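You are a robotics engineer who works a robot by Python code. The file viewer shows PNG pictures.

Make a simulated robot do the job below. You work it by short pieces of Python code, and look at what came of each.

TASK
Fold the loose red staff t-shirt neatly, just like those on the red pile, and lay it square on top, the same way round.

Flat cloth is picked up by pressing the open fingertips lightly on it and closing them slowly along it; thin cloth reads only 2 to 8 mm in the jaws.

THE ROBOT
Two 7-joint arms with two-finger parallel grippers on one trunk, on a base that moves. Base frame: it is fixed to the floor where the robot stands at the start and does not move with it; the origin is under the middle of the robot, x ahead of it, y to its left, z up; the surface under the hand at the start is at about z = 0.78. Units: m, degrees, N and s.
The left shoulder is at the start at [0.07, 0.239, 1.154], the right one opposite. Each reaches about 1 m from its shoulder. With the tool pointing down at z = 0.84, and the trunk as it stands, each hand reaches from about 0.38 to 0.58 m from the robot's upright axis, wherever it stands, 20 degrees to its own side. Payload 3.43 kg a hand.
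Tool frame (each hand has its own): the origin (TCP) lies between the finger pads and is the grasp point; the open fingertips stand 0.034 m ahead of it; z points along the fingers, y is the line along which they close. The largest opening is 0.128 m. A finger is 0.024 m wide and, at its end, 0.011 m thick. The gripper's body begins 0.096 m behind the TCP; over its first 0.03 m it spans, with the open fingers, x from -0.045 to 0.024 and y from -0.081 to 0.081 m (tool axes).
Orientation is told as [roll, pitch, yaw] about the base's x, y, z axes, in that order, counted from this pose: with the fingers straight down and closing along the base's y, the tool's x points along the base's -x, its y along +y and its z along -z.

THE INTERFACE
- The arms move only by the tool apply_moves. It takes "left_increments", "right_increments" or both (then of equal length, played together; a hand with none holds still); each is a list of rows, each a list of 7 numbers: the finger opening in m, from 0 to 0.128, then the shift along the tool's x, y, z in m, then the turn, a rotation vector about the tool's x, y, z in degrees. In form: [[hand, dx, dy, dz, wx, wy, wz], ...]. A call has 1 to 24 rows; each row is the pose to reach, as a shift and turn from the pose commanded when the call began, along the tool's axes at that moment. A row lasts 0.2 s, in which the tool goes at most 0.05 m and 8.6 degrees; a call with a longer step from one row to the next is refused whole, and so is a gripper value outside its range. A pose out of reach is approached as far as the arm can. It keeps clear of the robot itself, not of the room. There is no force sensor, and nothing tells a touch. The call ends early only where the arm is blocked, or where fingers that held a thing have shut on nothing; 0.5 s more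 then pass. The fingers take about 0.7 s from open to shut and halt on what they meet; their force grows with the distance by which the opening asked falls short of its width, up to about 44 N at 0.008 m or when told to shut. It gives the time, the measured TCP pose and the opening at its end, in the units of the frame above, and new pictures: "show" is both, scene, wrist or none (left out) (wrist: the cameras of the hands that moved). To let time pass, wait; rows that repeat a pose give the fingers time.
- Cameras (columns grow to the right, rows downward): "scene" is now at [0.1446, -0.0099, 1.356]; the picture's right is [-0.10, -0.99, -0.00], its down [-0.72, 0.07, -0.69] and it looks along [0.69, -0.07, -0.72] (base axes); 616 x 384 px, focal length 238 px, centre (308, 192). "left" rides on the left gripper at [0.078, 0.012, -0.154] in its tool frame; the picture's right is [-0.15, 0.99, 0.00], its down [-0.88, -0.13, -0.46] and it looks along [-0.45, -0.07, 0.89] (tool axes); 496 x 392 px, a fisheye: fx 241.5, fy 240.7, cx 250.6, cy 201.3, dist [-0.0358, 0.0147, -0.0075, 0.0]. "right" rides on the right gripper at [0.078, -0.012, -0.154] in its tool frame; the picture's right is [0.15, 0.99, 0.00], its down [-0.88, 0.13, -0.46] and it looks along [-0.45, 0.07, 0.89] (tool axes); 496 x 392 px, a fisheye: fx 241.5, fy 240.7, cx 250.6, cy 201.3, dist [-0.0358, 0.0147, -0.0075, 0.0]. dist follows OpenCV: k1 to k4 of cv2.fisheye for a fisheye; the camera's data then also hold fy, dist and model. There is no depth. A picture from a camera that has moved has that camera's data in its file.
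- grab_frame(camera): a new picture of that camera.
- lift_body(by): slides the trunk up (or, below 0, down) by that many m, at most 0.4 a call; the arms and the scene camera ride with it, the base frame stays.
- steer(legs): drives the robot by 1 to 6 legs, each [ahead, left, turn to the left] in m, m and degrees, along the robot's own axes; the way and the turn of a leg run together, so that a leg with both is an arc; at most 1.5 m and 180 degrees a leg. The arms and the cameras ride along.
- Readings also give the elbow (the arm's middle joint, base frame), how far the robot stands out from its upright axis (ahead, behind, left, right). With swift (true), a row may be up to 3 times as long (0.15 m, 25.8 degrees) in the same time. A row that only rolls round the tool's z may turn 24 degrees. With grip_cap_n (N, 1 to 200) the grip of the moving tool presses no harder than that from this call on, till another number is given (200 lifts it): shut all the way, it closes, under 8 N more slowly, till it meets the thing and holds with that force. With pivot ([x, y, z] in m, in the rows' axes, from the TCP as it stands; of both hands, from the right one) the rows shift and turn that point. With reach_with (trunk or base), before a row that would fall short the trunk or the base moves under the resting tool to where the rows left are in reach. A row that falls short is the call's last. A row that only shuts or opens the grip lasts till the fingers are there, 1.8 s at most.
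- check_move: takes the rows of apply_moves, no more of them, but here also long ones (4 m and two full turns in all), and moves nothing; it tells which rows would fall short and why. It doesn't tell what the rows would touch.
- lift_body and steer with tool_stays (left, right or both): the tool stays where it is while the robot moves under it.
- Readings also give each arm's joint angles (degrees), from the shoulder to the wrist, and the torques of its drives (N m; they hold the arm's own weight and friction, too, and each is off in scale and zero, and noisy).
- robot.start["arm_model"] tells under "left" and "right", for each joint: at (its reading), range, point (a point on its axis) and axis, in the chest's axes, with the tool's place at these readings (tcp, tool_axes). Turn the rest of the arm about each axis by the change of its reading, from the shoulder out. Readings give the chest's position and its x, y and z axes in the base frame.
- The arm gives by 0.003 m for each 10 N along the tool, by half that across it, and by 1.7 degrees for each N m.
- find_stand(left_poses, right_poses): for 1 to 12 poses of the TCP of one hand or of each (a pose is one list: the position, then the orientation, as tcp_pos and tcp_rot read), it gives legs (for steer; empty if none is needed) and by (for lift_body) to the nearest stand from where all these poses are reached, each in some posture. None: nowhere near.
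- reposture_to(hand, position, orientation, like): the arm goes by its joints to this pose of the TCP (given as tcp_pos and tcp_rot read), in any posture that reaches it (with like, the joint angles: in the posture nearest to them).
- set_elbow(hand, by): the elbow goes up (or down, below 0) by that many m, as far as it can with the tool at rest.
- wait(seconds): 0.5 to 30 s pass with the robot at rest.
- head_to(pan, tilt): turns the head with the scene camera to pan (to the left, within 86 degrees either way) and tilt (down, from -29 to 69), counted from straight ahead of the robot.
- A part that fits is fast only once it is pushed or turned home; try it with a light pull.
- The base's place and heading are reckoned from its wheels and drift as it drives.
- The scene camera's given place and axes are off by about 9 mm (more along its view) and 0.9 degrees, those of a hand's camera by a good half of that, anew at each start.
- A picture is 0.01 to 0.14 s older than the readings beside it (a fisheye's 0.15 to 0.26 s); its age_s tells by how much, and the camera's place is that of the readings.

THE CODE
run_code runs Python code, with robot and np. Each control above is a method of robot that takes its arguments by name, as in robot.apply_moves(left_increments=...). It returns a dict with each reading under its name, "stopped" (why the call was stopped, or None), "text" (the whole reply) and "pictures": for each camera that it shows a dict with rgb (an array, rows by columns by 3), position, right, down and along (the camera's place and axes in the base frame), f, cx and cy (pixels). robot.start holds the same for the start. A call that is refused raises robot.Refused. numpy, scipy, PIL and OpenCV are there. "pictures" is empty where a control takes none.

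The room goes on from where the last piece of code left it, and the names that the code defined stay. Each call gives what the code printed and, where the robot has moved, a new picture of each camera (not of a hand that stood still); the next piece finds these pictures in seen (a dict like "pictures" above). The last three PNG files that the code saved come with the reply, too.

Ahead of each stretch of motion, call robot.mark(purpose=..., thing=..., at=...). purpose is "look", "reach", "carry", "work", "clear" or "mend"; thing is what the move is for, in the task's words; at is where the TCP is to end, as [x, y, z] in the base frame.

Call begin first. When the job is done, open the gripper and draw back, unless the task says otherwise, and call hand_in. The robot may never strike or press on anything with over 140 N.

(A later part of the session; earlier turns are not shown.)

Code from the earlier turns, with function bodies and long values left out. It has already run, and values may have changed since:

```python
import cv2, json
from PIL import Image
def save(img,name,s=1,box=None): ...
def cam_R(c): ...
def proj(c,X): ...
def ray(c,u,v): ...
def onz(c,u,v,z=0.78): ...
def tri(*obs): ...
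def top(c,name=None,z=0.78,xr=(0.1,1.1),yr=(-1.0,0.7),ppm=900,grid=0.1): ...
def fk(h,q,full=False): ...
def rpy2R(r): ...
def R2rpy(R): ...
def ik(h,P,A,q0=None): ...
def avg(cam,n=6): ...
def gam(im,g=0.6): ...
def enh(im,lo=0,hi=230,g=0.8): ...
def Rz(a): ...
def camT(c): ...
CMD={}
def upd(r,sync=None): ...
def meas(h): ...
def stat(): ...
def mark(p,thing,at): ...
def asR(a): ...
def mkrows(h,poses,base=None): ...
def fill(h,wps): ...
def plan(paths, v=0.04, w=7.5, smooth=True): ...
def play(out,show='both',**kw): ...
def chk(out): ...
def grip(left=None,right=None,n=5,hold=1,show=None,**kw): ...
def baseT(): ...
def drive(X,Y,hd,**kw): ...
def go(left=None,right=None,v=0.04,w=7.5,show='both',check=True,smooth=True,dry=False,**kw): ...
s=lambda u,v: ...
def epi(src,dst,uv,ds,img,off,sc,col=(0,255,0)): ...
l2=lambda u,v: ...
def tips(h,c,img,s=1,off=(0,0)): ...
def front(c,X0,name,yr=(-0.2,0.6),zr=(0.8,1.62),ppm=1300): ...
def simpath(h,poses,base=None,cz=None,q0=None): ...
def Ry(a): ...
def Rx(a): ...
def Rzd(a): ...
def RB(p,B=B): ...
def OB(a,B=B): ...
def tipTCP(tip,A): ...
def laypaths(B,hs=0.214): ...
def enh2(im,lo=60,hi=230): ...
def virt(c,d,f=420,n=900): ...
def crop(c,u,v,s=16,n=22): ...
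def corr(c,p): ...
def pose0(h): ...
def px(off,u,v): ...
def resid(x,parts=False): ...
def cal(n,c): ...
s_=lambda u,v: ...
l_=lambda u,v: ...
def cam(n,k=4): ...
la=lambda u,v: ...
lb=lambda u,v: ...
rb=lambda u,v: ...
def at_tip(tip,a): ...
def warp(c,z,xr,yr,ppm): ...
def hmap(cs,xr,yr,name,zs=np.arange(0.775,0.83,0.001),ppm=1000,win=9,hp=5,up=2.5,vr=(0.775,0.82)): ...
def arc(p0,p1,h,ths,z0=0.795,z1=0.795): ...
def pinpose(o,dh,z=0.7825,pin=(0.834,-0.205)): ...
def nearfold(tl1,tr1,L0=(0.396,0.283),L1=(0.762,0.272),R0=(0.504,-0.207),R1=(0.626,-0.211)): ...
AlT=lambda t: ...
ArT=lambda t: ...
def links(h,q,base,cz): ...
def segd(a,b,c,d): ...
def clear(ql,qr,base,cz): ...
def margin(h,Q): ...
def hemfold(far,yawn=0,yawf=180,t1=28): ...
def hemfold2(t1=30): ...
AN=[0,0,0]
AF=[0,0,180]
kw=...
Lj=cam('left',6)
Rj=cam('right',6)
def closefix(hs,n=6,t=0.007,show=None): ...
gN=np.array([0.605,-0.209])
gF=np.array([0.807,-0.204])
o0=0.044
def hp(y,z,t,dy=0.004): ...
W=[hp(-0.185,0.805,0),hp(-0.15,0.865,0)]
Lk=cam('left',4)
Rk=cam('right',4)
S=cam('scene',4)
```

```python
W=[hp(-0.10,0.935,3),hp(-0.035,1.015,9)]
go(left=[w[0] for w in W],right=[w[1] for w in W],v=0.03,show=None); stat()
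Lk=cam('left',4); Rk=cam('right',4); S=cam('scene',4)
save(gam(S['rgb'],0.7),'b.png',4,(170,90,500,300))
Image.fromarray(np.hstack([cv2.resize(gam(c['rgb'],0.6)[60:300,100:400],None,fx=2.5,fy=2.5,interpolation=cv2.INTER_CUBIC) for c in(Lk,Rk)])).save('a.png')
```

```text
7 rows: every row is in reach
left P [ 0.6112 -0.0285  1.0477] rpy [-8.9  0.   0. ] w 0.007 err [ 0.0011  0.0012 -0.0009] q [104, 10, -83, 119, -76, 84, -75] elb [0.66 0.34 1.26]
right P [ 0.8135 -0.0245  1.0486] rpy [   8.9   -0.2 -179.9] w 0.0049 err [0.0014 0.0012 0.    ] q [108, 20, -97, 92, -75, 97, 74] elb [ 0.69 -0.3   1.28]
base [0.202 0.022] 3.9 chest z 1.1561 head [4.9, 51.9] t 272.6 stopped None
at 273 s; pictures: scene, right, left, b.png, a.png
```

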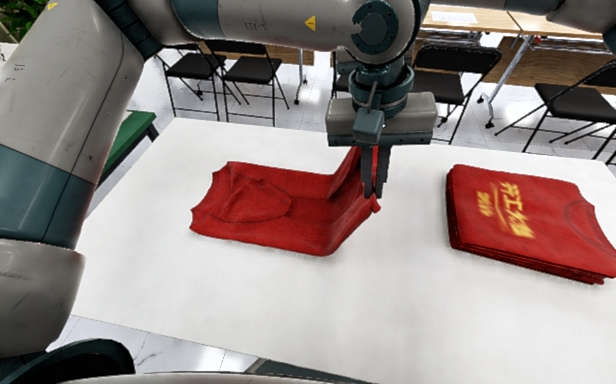

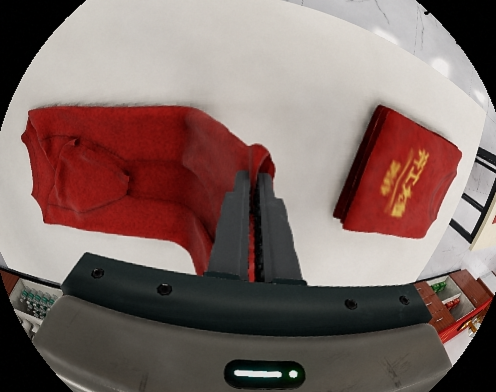

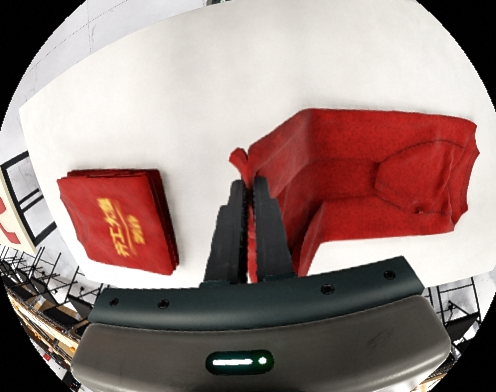

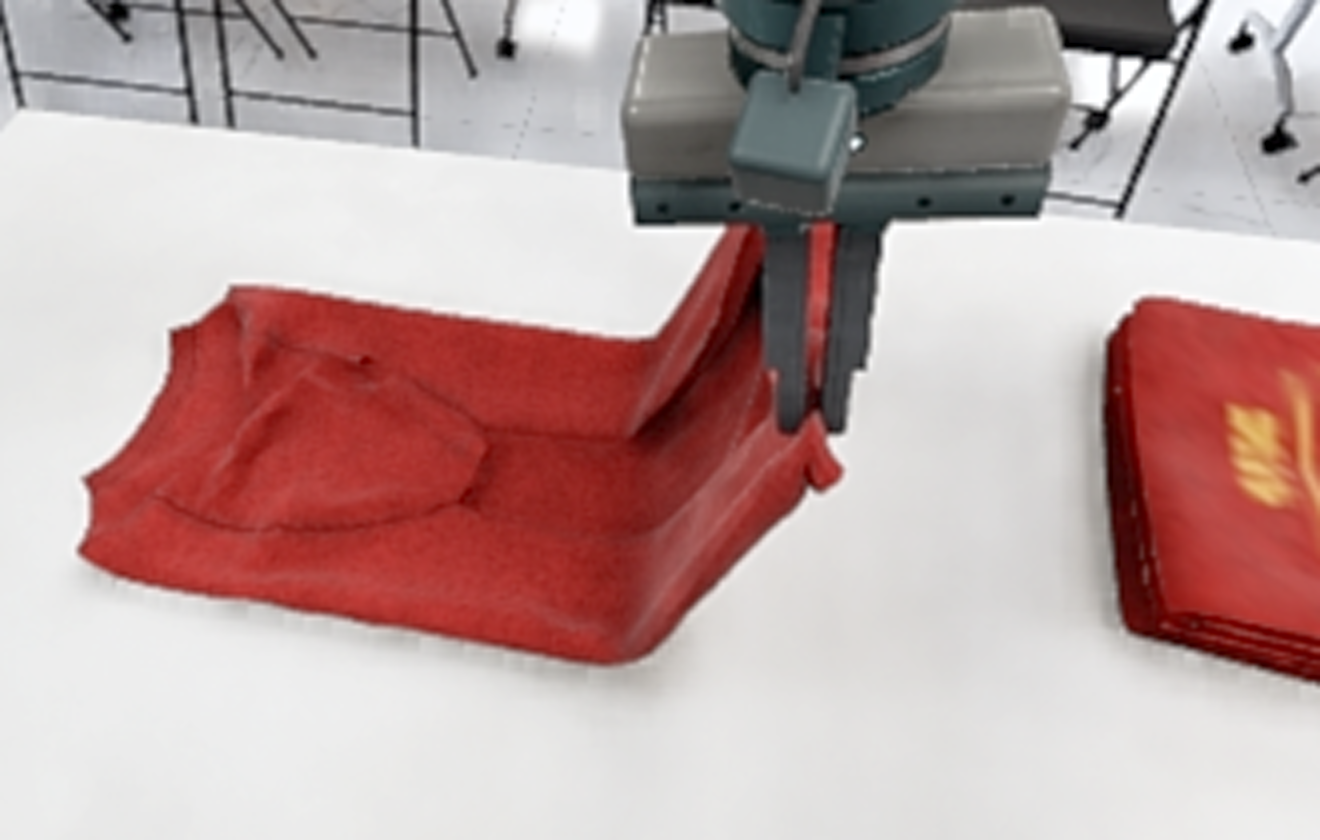

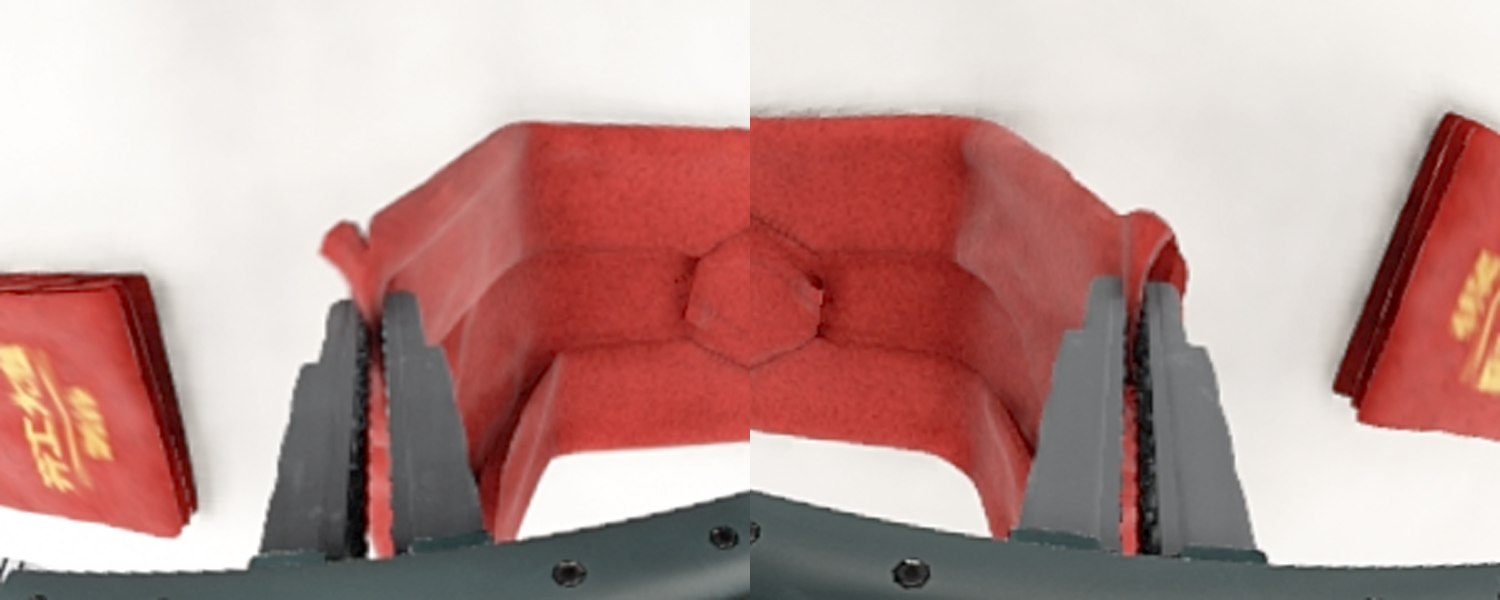

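```python
PILE_R=cam('right',8); PILE_L=cam('left',8); PILE_S=cam('scene',8); PILE_B=baseT()
b=baseT(); r=drive(b[0]+0.007,b[1]+0.235,b[2]); stat()
Lk=cam('left',4); Rk=cam('right',4); S=cam('scene',4)
save(gam(S['rgb'],0.7),'b.png',4,(170,90,500,300))
Image.fromarray(gam(np.hstack([top(Lk,z=0.787,xr=(0.52,0.92),yr=(0.0,0.48),ppm=1500,grid=0.05),top(Rk,z=0.787,xr=(0.52,0.92),yr=(0.0,0.48),ppm=1500,grid=0.05)]),0.7)).save('a.png')
Image.fromarray(gam(np.hstack([top(c,z=0.823,xr=(0.56,0.98),yr=(-0.68,-0.22),ppm=1500,grid=0.05) for c in(PILE_R,PILE_S)]),0.7)).save('c.png')
```

```text
left P [0.6173 0.2154 1.0479] rpy [-9.1  0.  -0.2] w 0.007 err [0. 0. 0.] q [104, 10, -83, 119, -76, 83, -75] elb [0.67 0.58 1.26]
right P [0.8193 0.2192 1.0487] rpy [  8.9  -0.2 179.9] w 0.0049 err [0. 0. 0.] q [108, 20, -97, 92, -75, 97, 74] elb [ 0.69 -0.06  1.28]
base [0.207 0.266] 4.1 chest z 1.1561 head [4.9, 51.9] t 275.2 stopped None
at 276 s; pictures: scene, right, left, b.png, a.png, c.png
```

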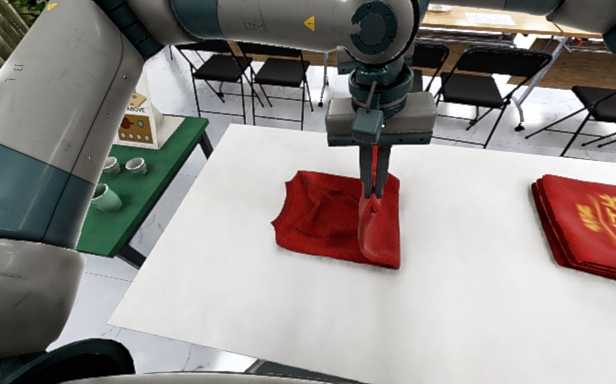

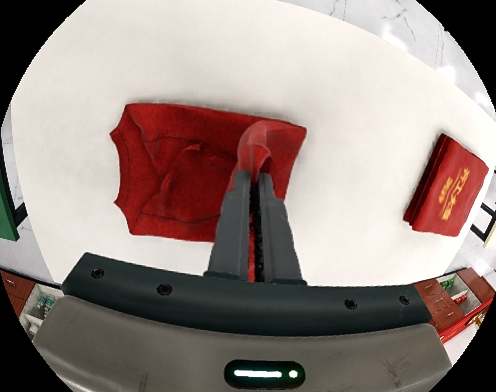

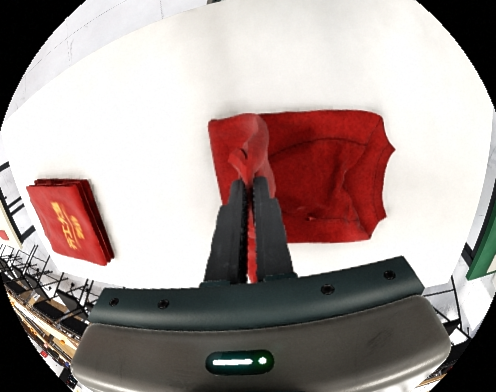

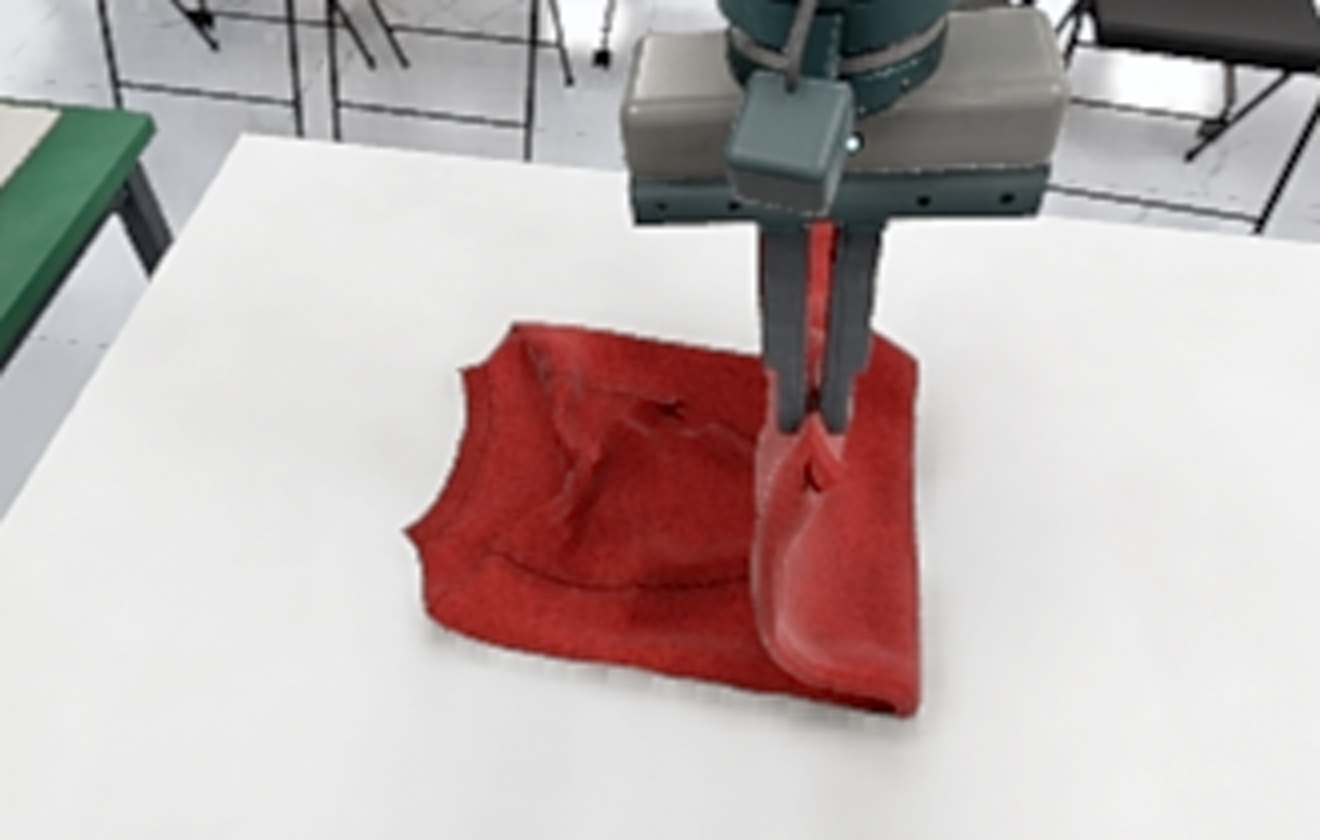

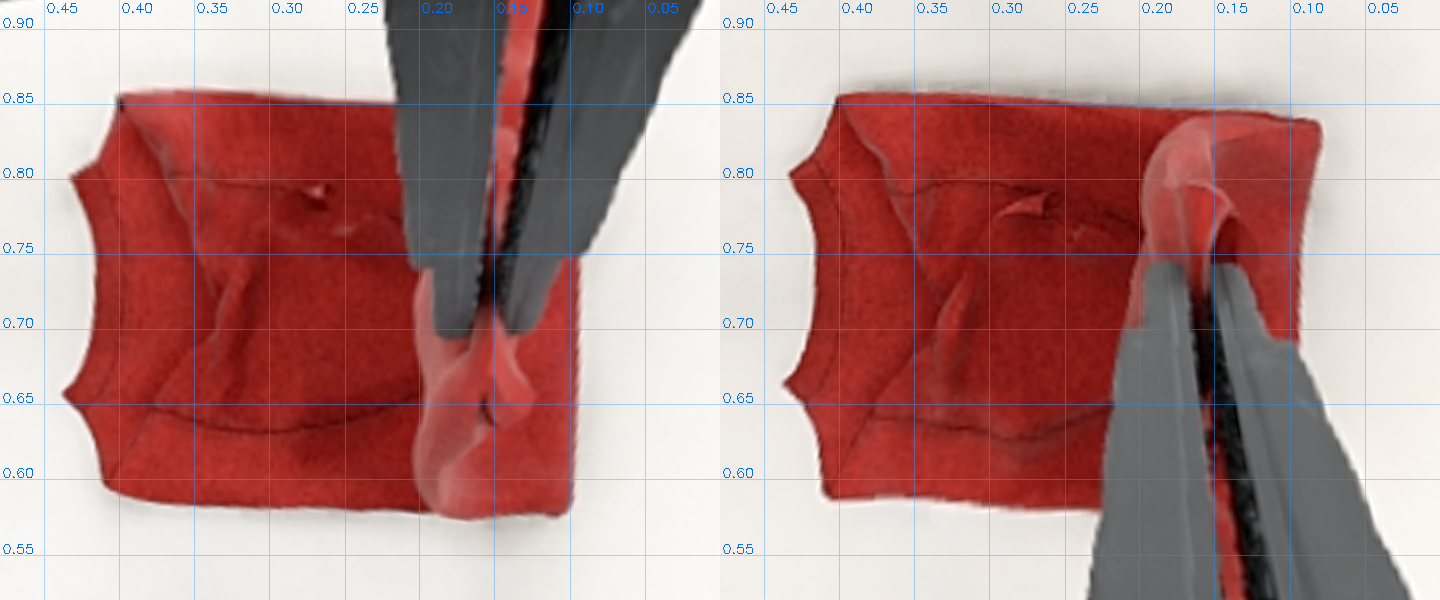

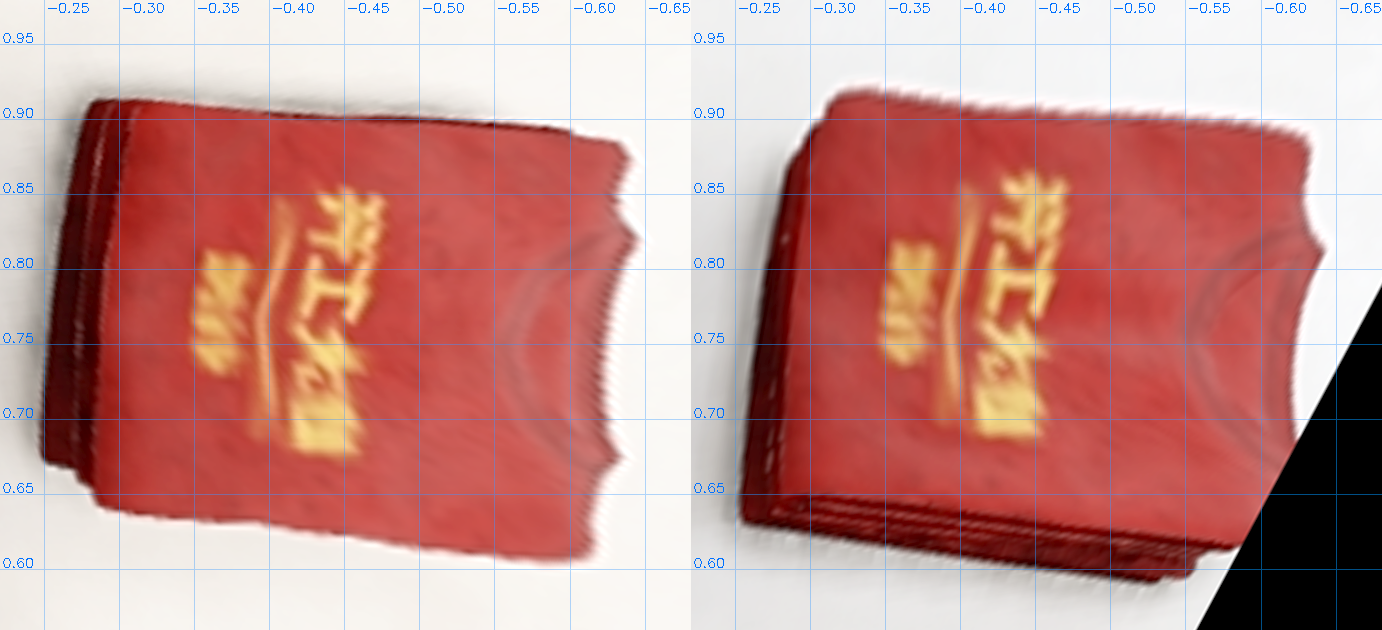

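```python
stat()
mark('work','hem of the red t-shirt, folded up to the shoulders',[0.623,0.367,0.843])
def hp2(y,z,t,dy=-0.004): return at_tip([0.6215+0.033*(y-0.35),y,z],Rx(-t)@asR([0,0,-1])), at_tip([0.8235+0.033*(y-0.35),y+dy,z+0.003],Rx(-t)@asR([0,0,179]))
W=[hp2(0.255,0.935,17,0.001),hp2(0.31,0.865,25,-0.002),hp2(0.348,0.812,30)]
go(left=[w[0] for w in W],right=[w[1] for w in W],v=[0.03,0.028,0.018],show=None); stat()
Lk=cam('left',4); Rk=cam('right',4); S=cam('scene',4)
save(gam(S['rgb'],0.7),'b.png',5,(220,130,440,300))
Image.fromarray(gam(np.hstack([top(Lk,z=0.795,xr=(0.52,0.92),yr=(0.0,0.48),ppm=1500,grid=0.05),top(Rk,z=0.795,xr=(0.52,0.92),yr=(0.0,0.48),ppm=1500,grid=0.05)]),0.7)).save('a.png')
top(S,'c.png',z=0.795,xr=(0.52,0.92),yr=(0.0,0.48),ppm=2000,grid=0.05)
```

```text
left P [0.6173 0.2154 1.0479] rpy [-9.1  0.  -0.2] w 0.007 err [0. 0. 0.] q [104, 10, -83, 119, -76, 83, -75] elb [0.67 0.58 1.26]
right P [0.8193 0.2192 1.0487] rpy [  8.9  -0.2 179.9] w 0.0049 err [0. 0. 0.] q [108, 20, -97, 92, -75, 97, 74] elb [ 0.69 -0.06  1.28]
base [0.207 0.266] 4.1 chest z 1.1561 head [4.9, 51.9] t 275.2 stopped None
11 rows: every row is in reach
left P [0.6211 0.364  0.8416] rpy [-29.9  -0.8  -0.9] w 0.0068 err [-0.0003 -0.001   0.0002] q [75, 45, -92, 134, -104, 58, -97] elb [0.56 0.81 1.07]
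right P [0.8237 0.3593 0.8443] rpy [ 30.    0.6 179. ] w 0.0047 err [ 0.0003 -0.0017 -0.0001] q [91, -12, -112, 60, -86, 100, 75] elb [0.7  0.18 1.15]
base [0.207 0.266] 4.1 chest z 1.1562 head [4.9, 51.9] t 279.2 stopped None
at 280 s; pictures: scene, right, left, b.png, a.png, c.png
```

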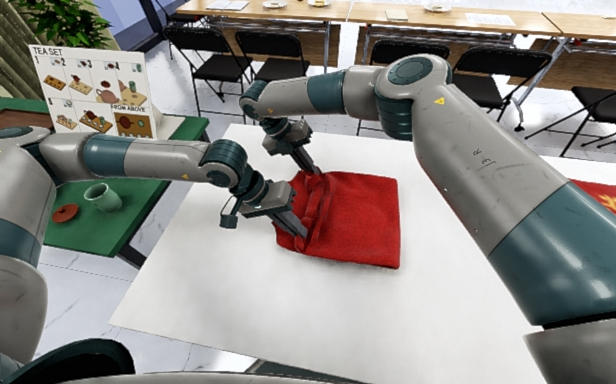

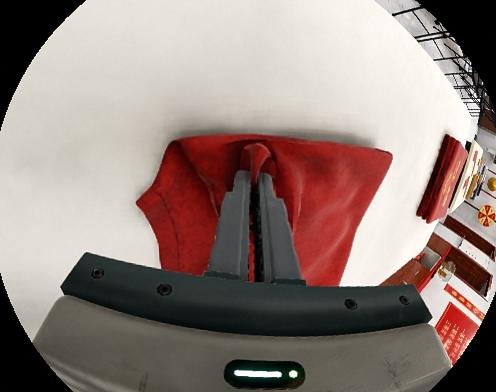

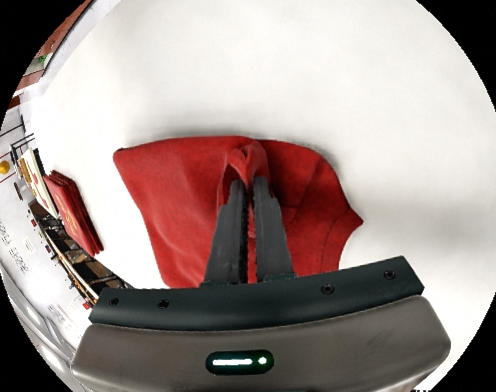

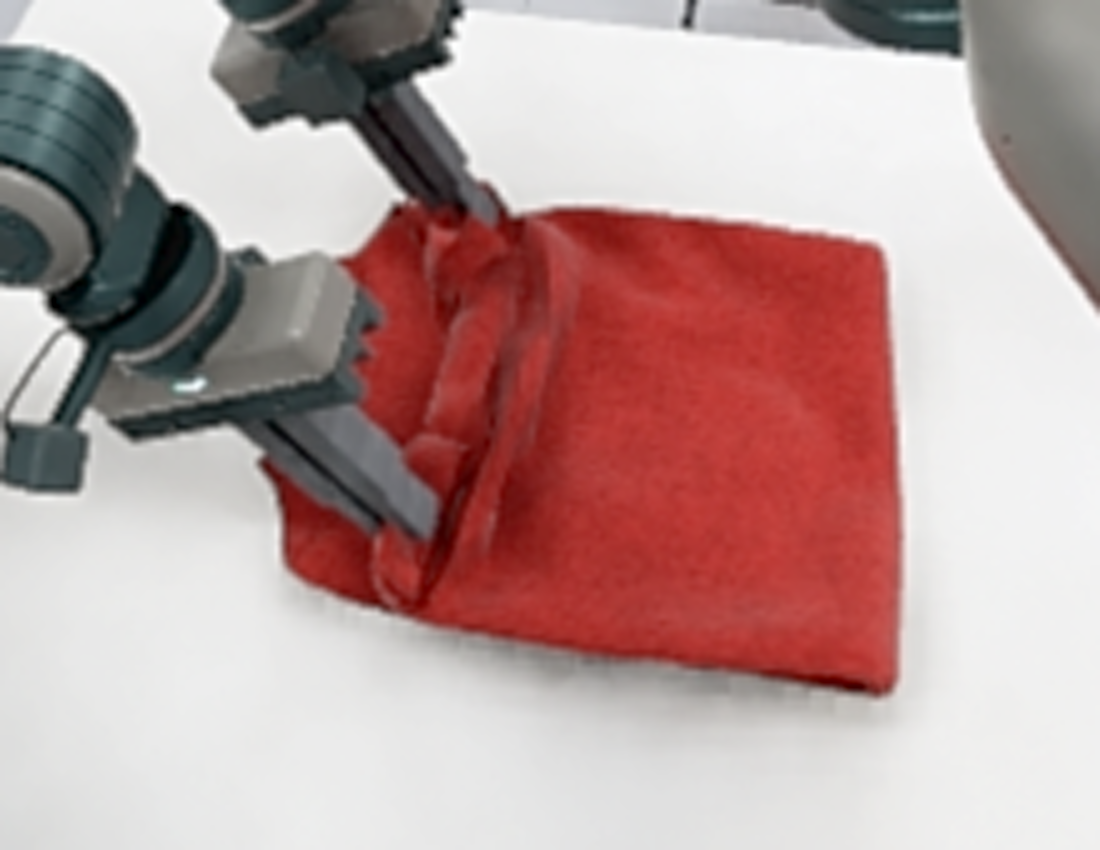

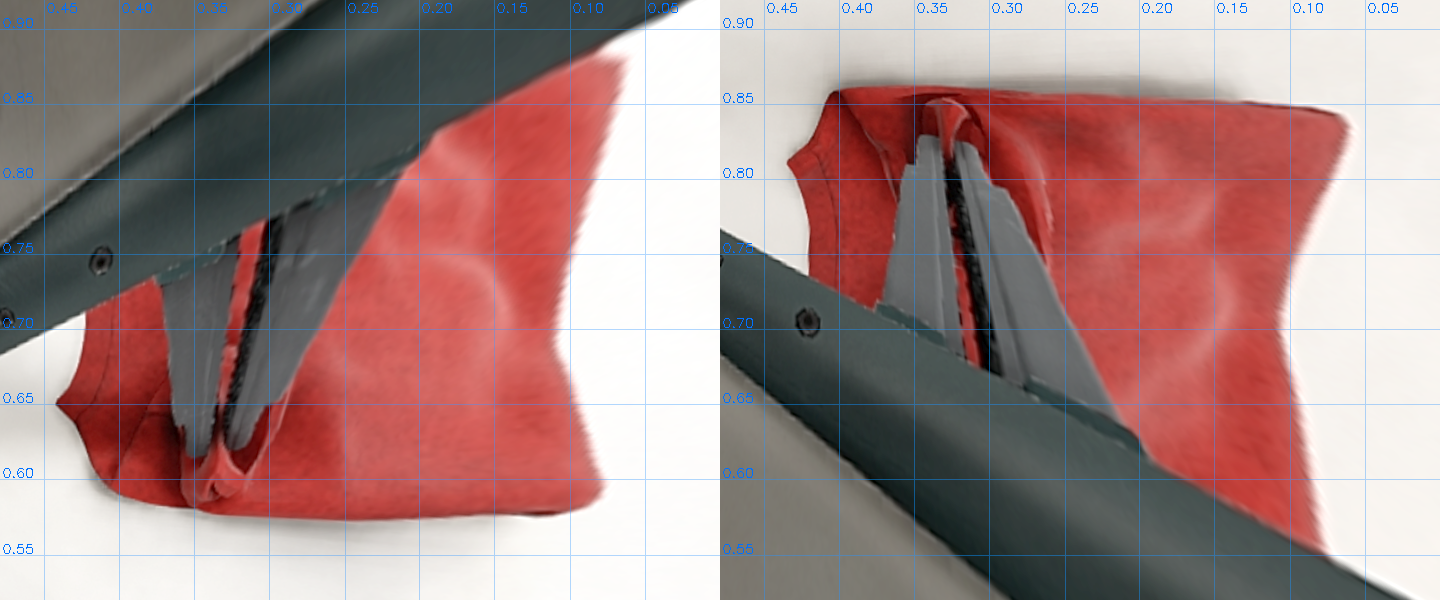

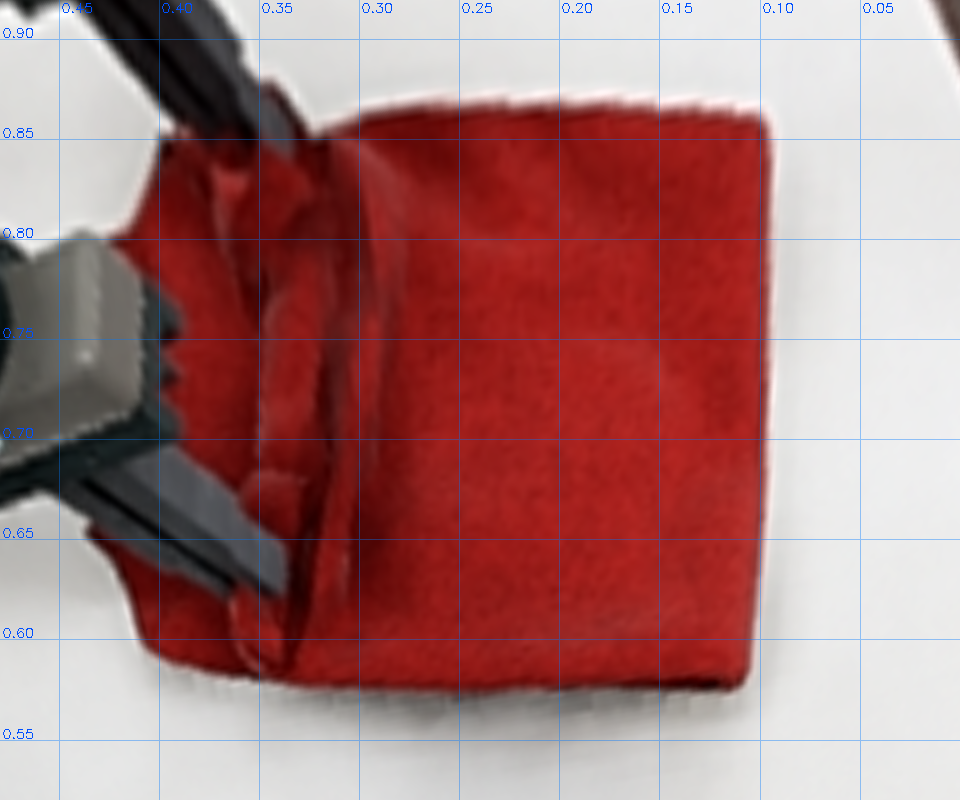

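```python
S=cam('scene',10); Lk=cam('left',8); Rk=cam('right',8)
save(enh2(S['rgb'],20,190),'a.png',12,(275,160,355,265))
save(enh2(Lk['rgb'],30,220),'b.png',6,(150,125,330,295))
save(enh2(Rk['rgb'],30,200),'c.png',6,(170,120,350,290))
```

```text
at 282 s; pictures: a.png, b.png, c.png
```

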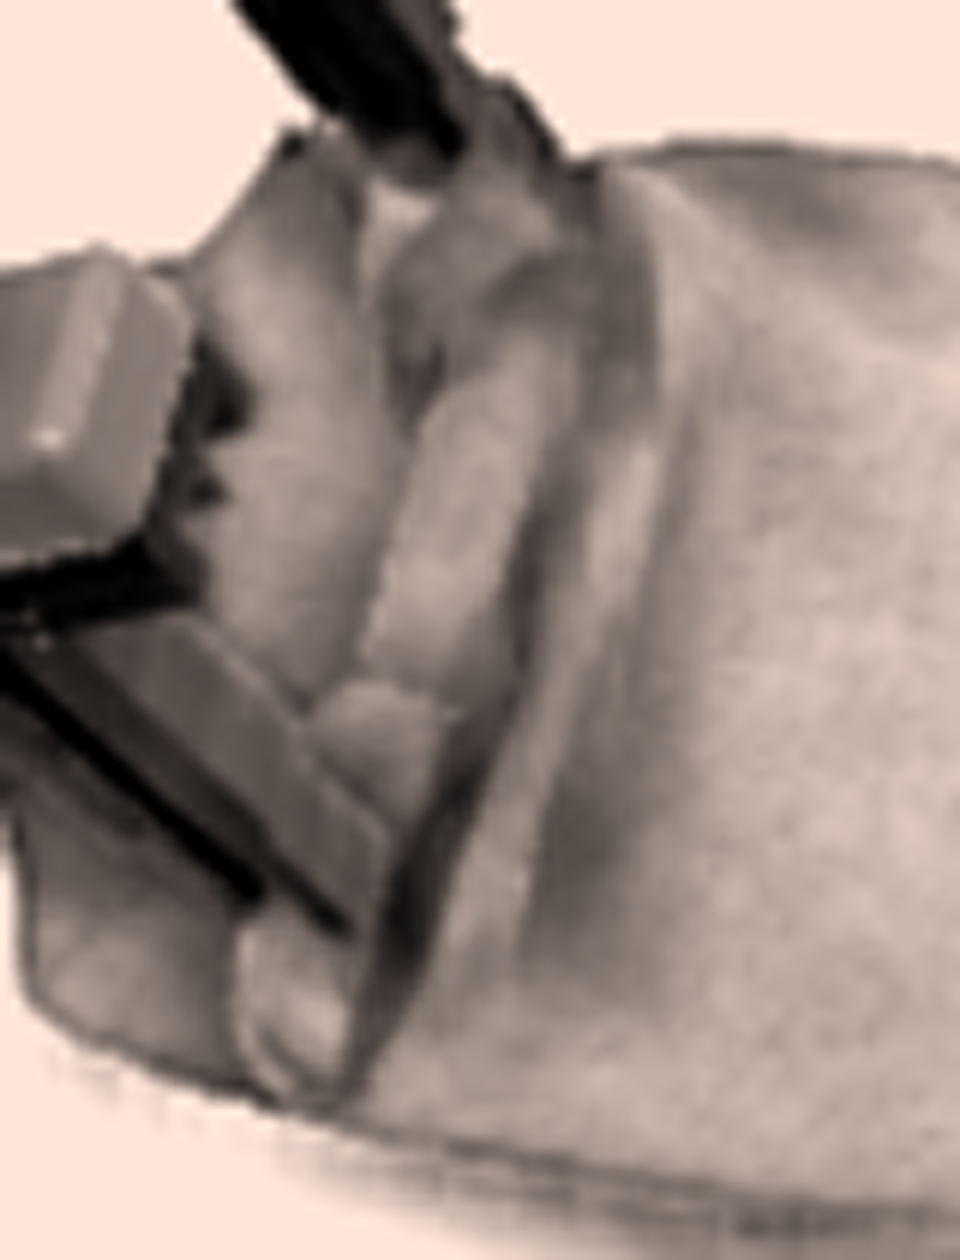

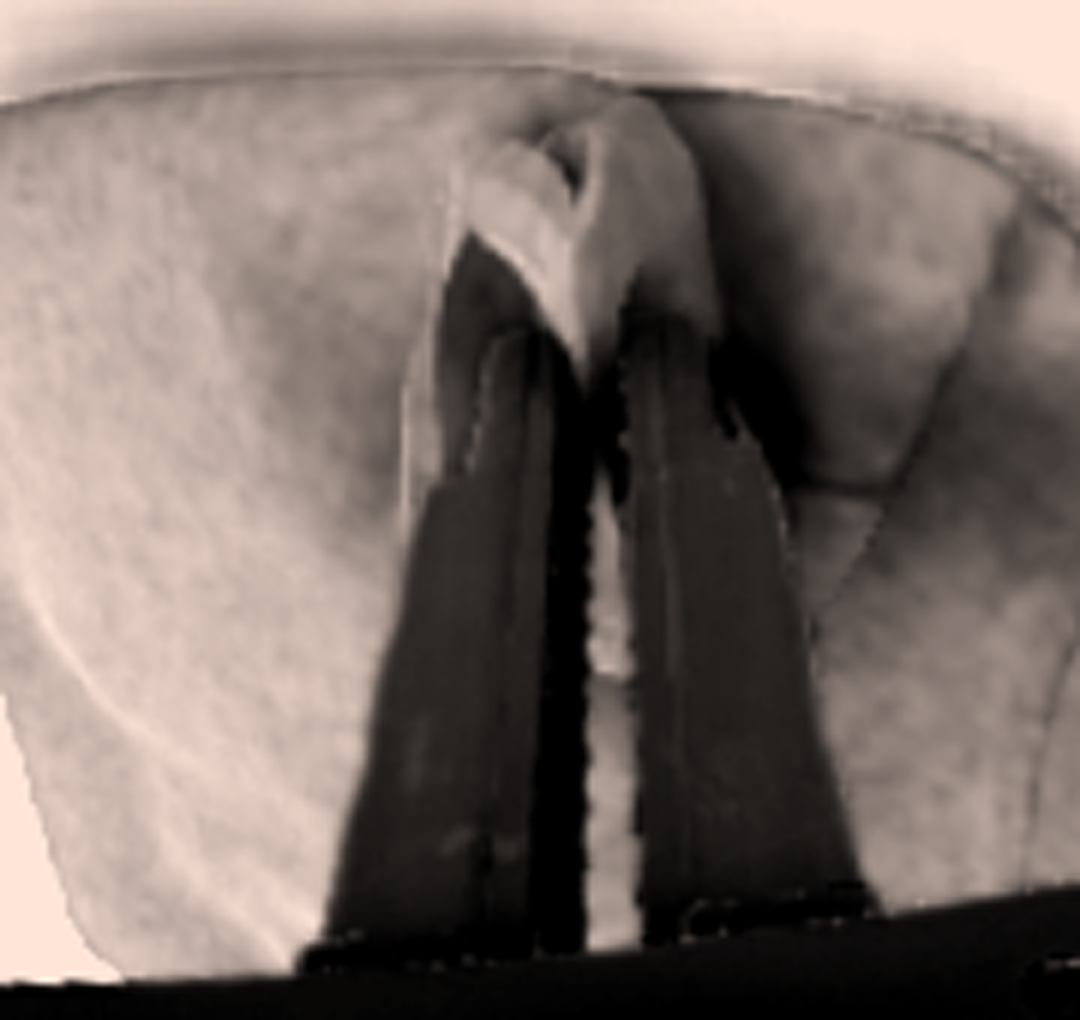

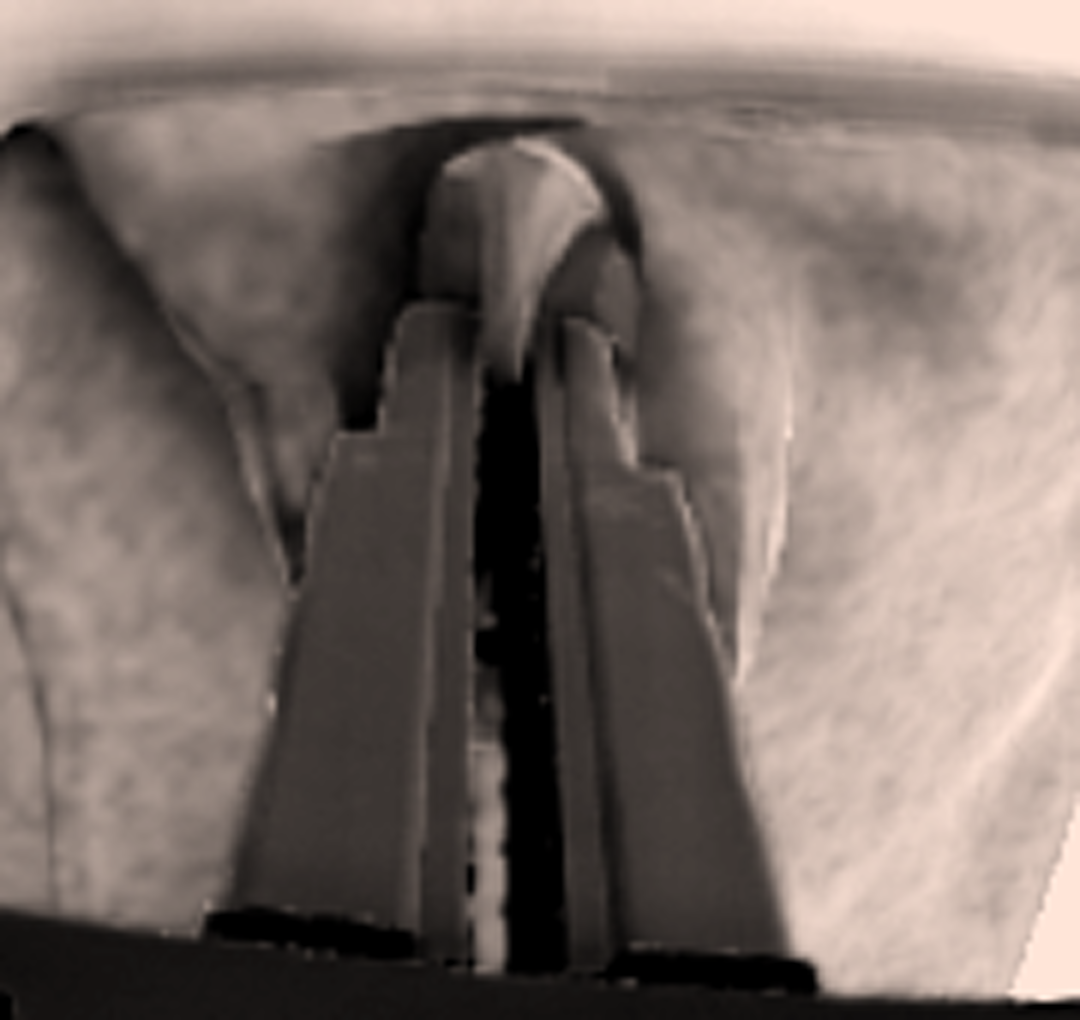

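```python
W=[(hp2(0.368,0.811,31,-0.002),0.0),(hp2(0.371,0.811,31,-0.002),0.016),(hp2(0.377,0.812,30,-0.002),0.032),(hp2(0.402,0.815,26,-0.002),0.032),(hp2(0.428,0.824,20,-0.002),0.036),(hp2(0.43,0.865,12,-0.002),0.06)]
go(left=[W[0][0][0]],right=[W[0][0][1]],v=0.012,show=None)
mark('clear','hem of the red t-shirt',[0.624,0.437,0.90])
go(left=[w[0]+(g,) for w,g in W[1:]],right=[w[1]+(g,) for w,g in W[1:]],v=[0.004,0.005,0.014,0.016,0.03],show=None); stat()
Lk=cam('left',6); Rk=cam('right',6); S=cam('scene',6)
save(gam(S['rgb'],0.7),'b.png',5,(220,130,440,300))
Image.fromarray(gam(np.hstack([top(Lk,z=0.795,xr=(0.52,0.92),yr=(0.0,0.48),ppm=1500,grid=0.05),top(Rk,z=0.795,xr=(0.52,0.92),yr=(0.0,0.48),ppm=1500,grid=0.05)]),0.7)).save('a.png')
top(S,'c.png',z=0.795,xr=(0.52,0.92),yr=(0.0,0.48),ppm=2000,grid=0.05)
```

```text
2 rows: every row is in reach
7 rows: every row is in reach
left P [0.6241 0.4349 0.8985] rpy [-12.   -0.4  -0.9] w 0.0595 err [-0.0001 -0.0021  0.0002] q [88, 46, -93, 136, -93, 76, -95] elb [0.56 0.81 1.15]
right P [0.8264 0.432  0.9008] rpy [ 12.1   0.4 179.1] w 0.0598 err [ 0.0002 -0.003  -0.0005] q [95, -10, -102, 62, -83, 92, 76] elb [0.7  0.17 1.18]
base [0.207 0.266] 4.1 chest z 1.1558 head [4.9, 51.9] t 285.5 stopped None
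at 286 s; pictures: scene, right, left, b.png, a.png, c.png
```

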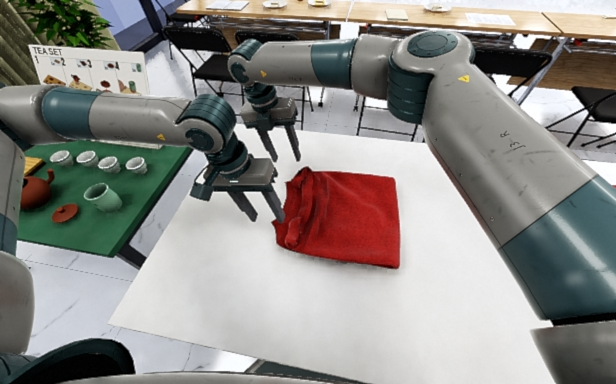

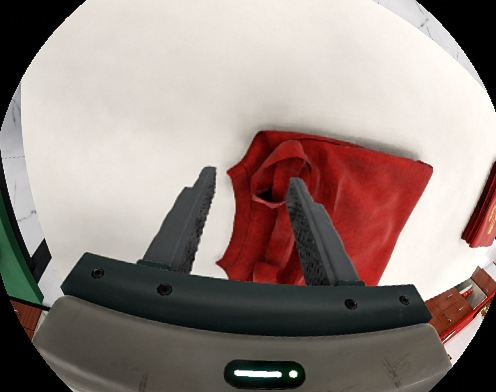

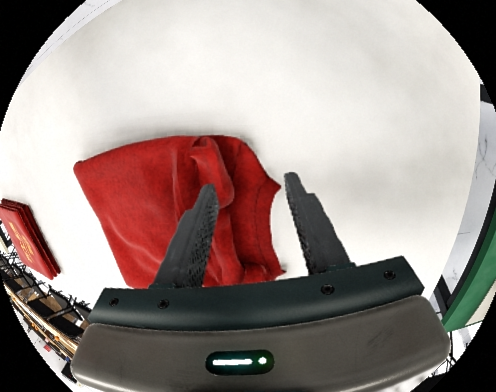

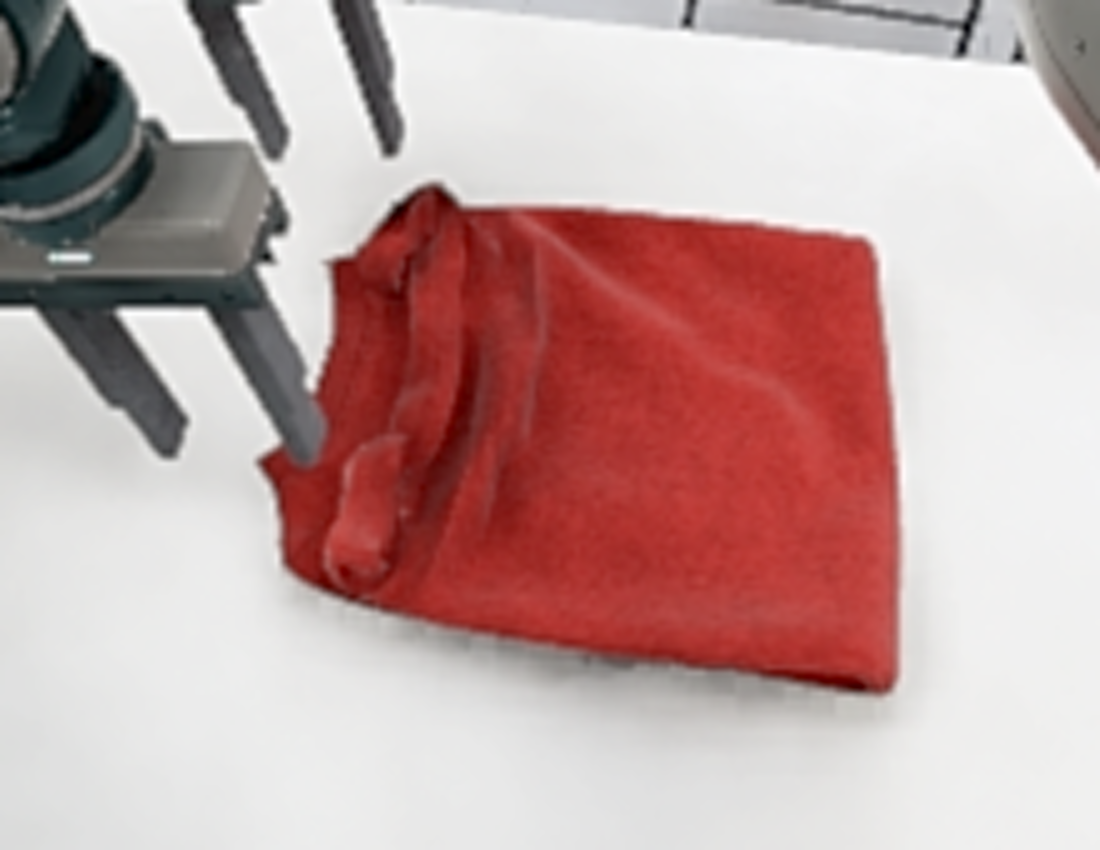

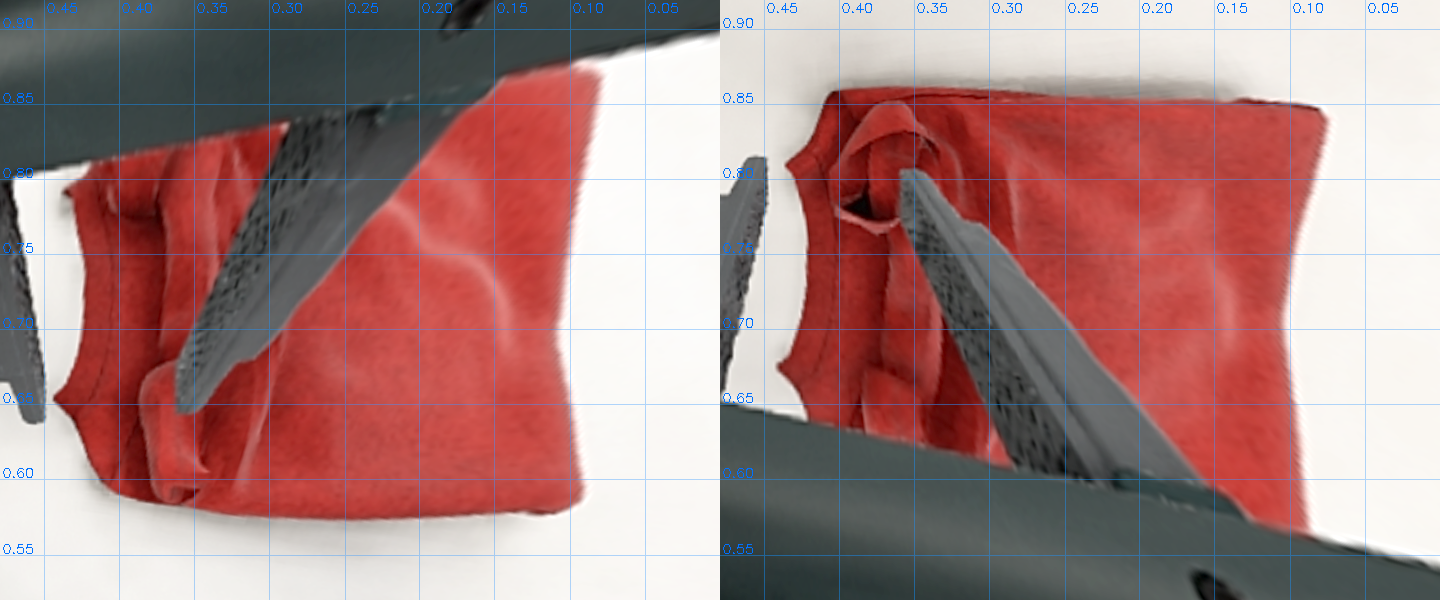

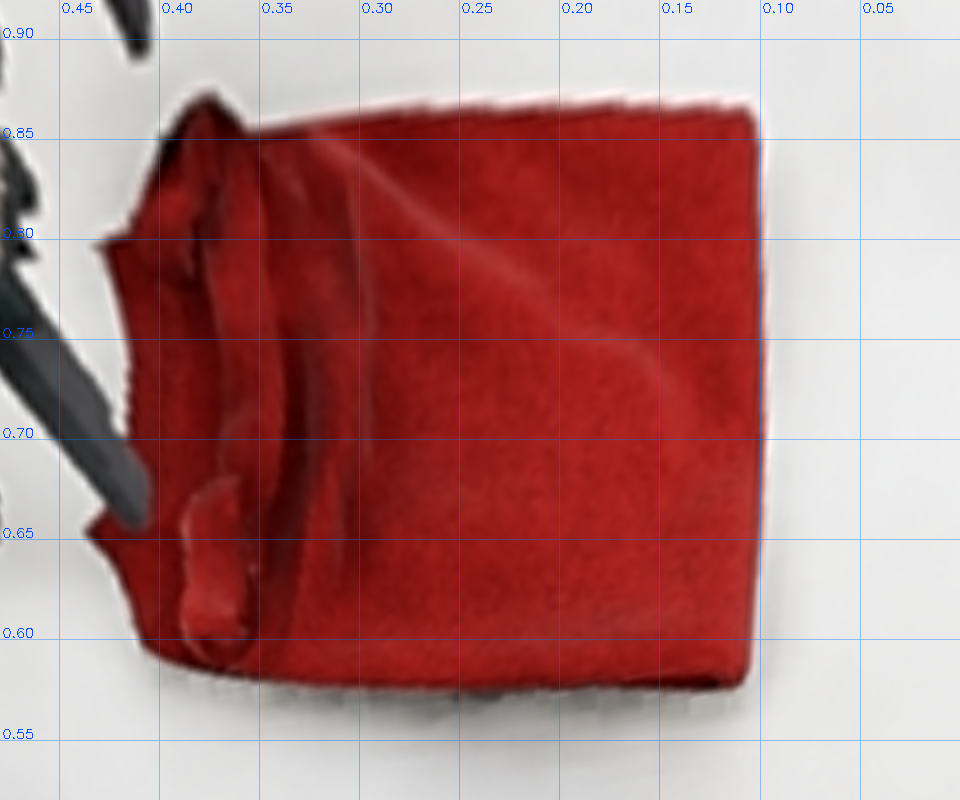

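```python
S=cam('scene',10); Lk=cam('left',10); Rk=cam('right',10)
save(enh2(Lk['rgb'],30,200),'a.png',6,(130,125,300,295))
save(enh2(Rk['rgb'],20,190),'b.png',6,(210,120,380,290))
zs=np.arange(0.778,0.85,0.0015)
Z1,Q1=hmap([Lk,S],(0.56,0.88),(0.22,0.45),'h1.png',zs=zs,vr=(0.78,0.84),up=3.5,win=5,hp=5)
Z2,Q2=hmap([Rk,S],(0.56,0.88),(0.22,0.45),'h2.png',zs=zs,vr=(0.78,0.84),up=3.5,win=5,hp=5)
Image.fromarray(np.hstack([np.array(Image.open('h1.png')),np.array(Image.open('h2.png'))])).save('c.png')
for n in('a.png','b.png'): Image.open(n).copy().save(n)
```

```text
at 286 s; pictures: c.png, a.png, b.png
```

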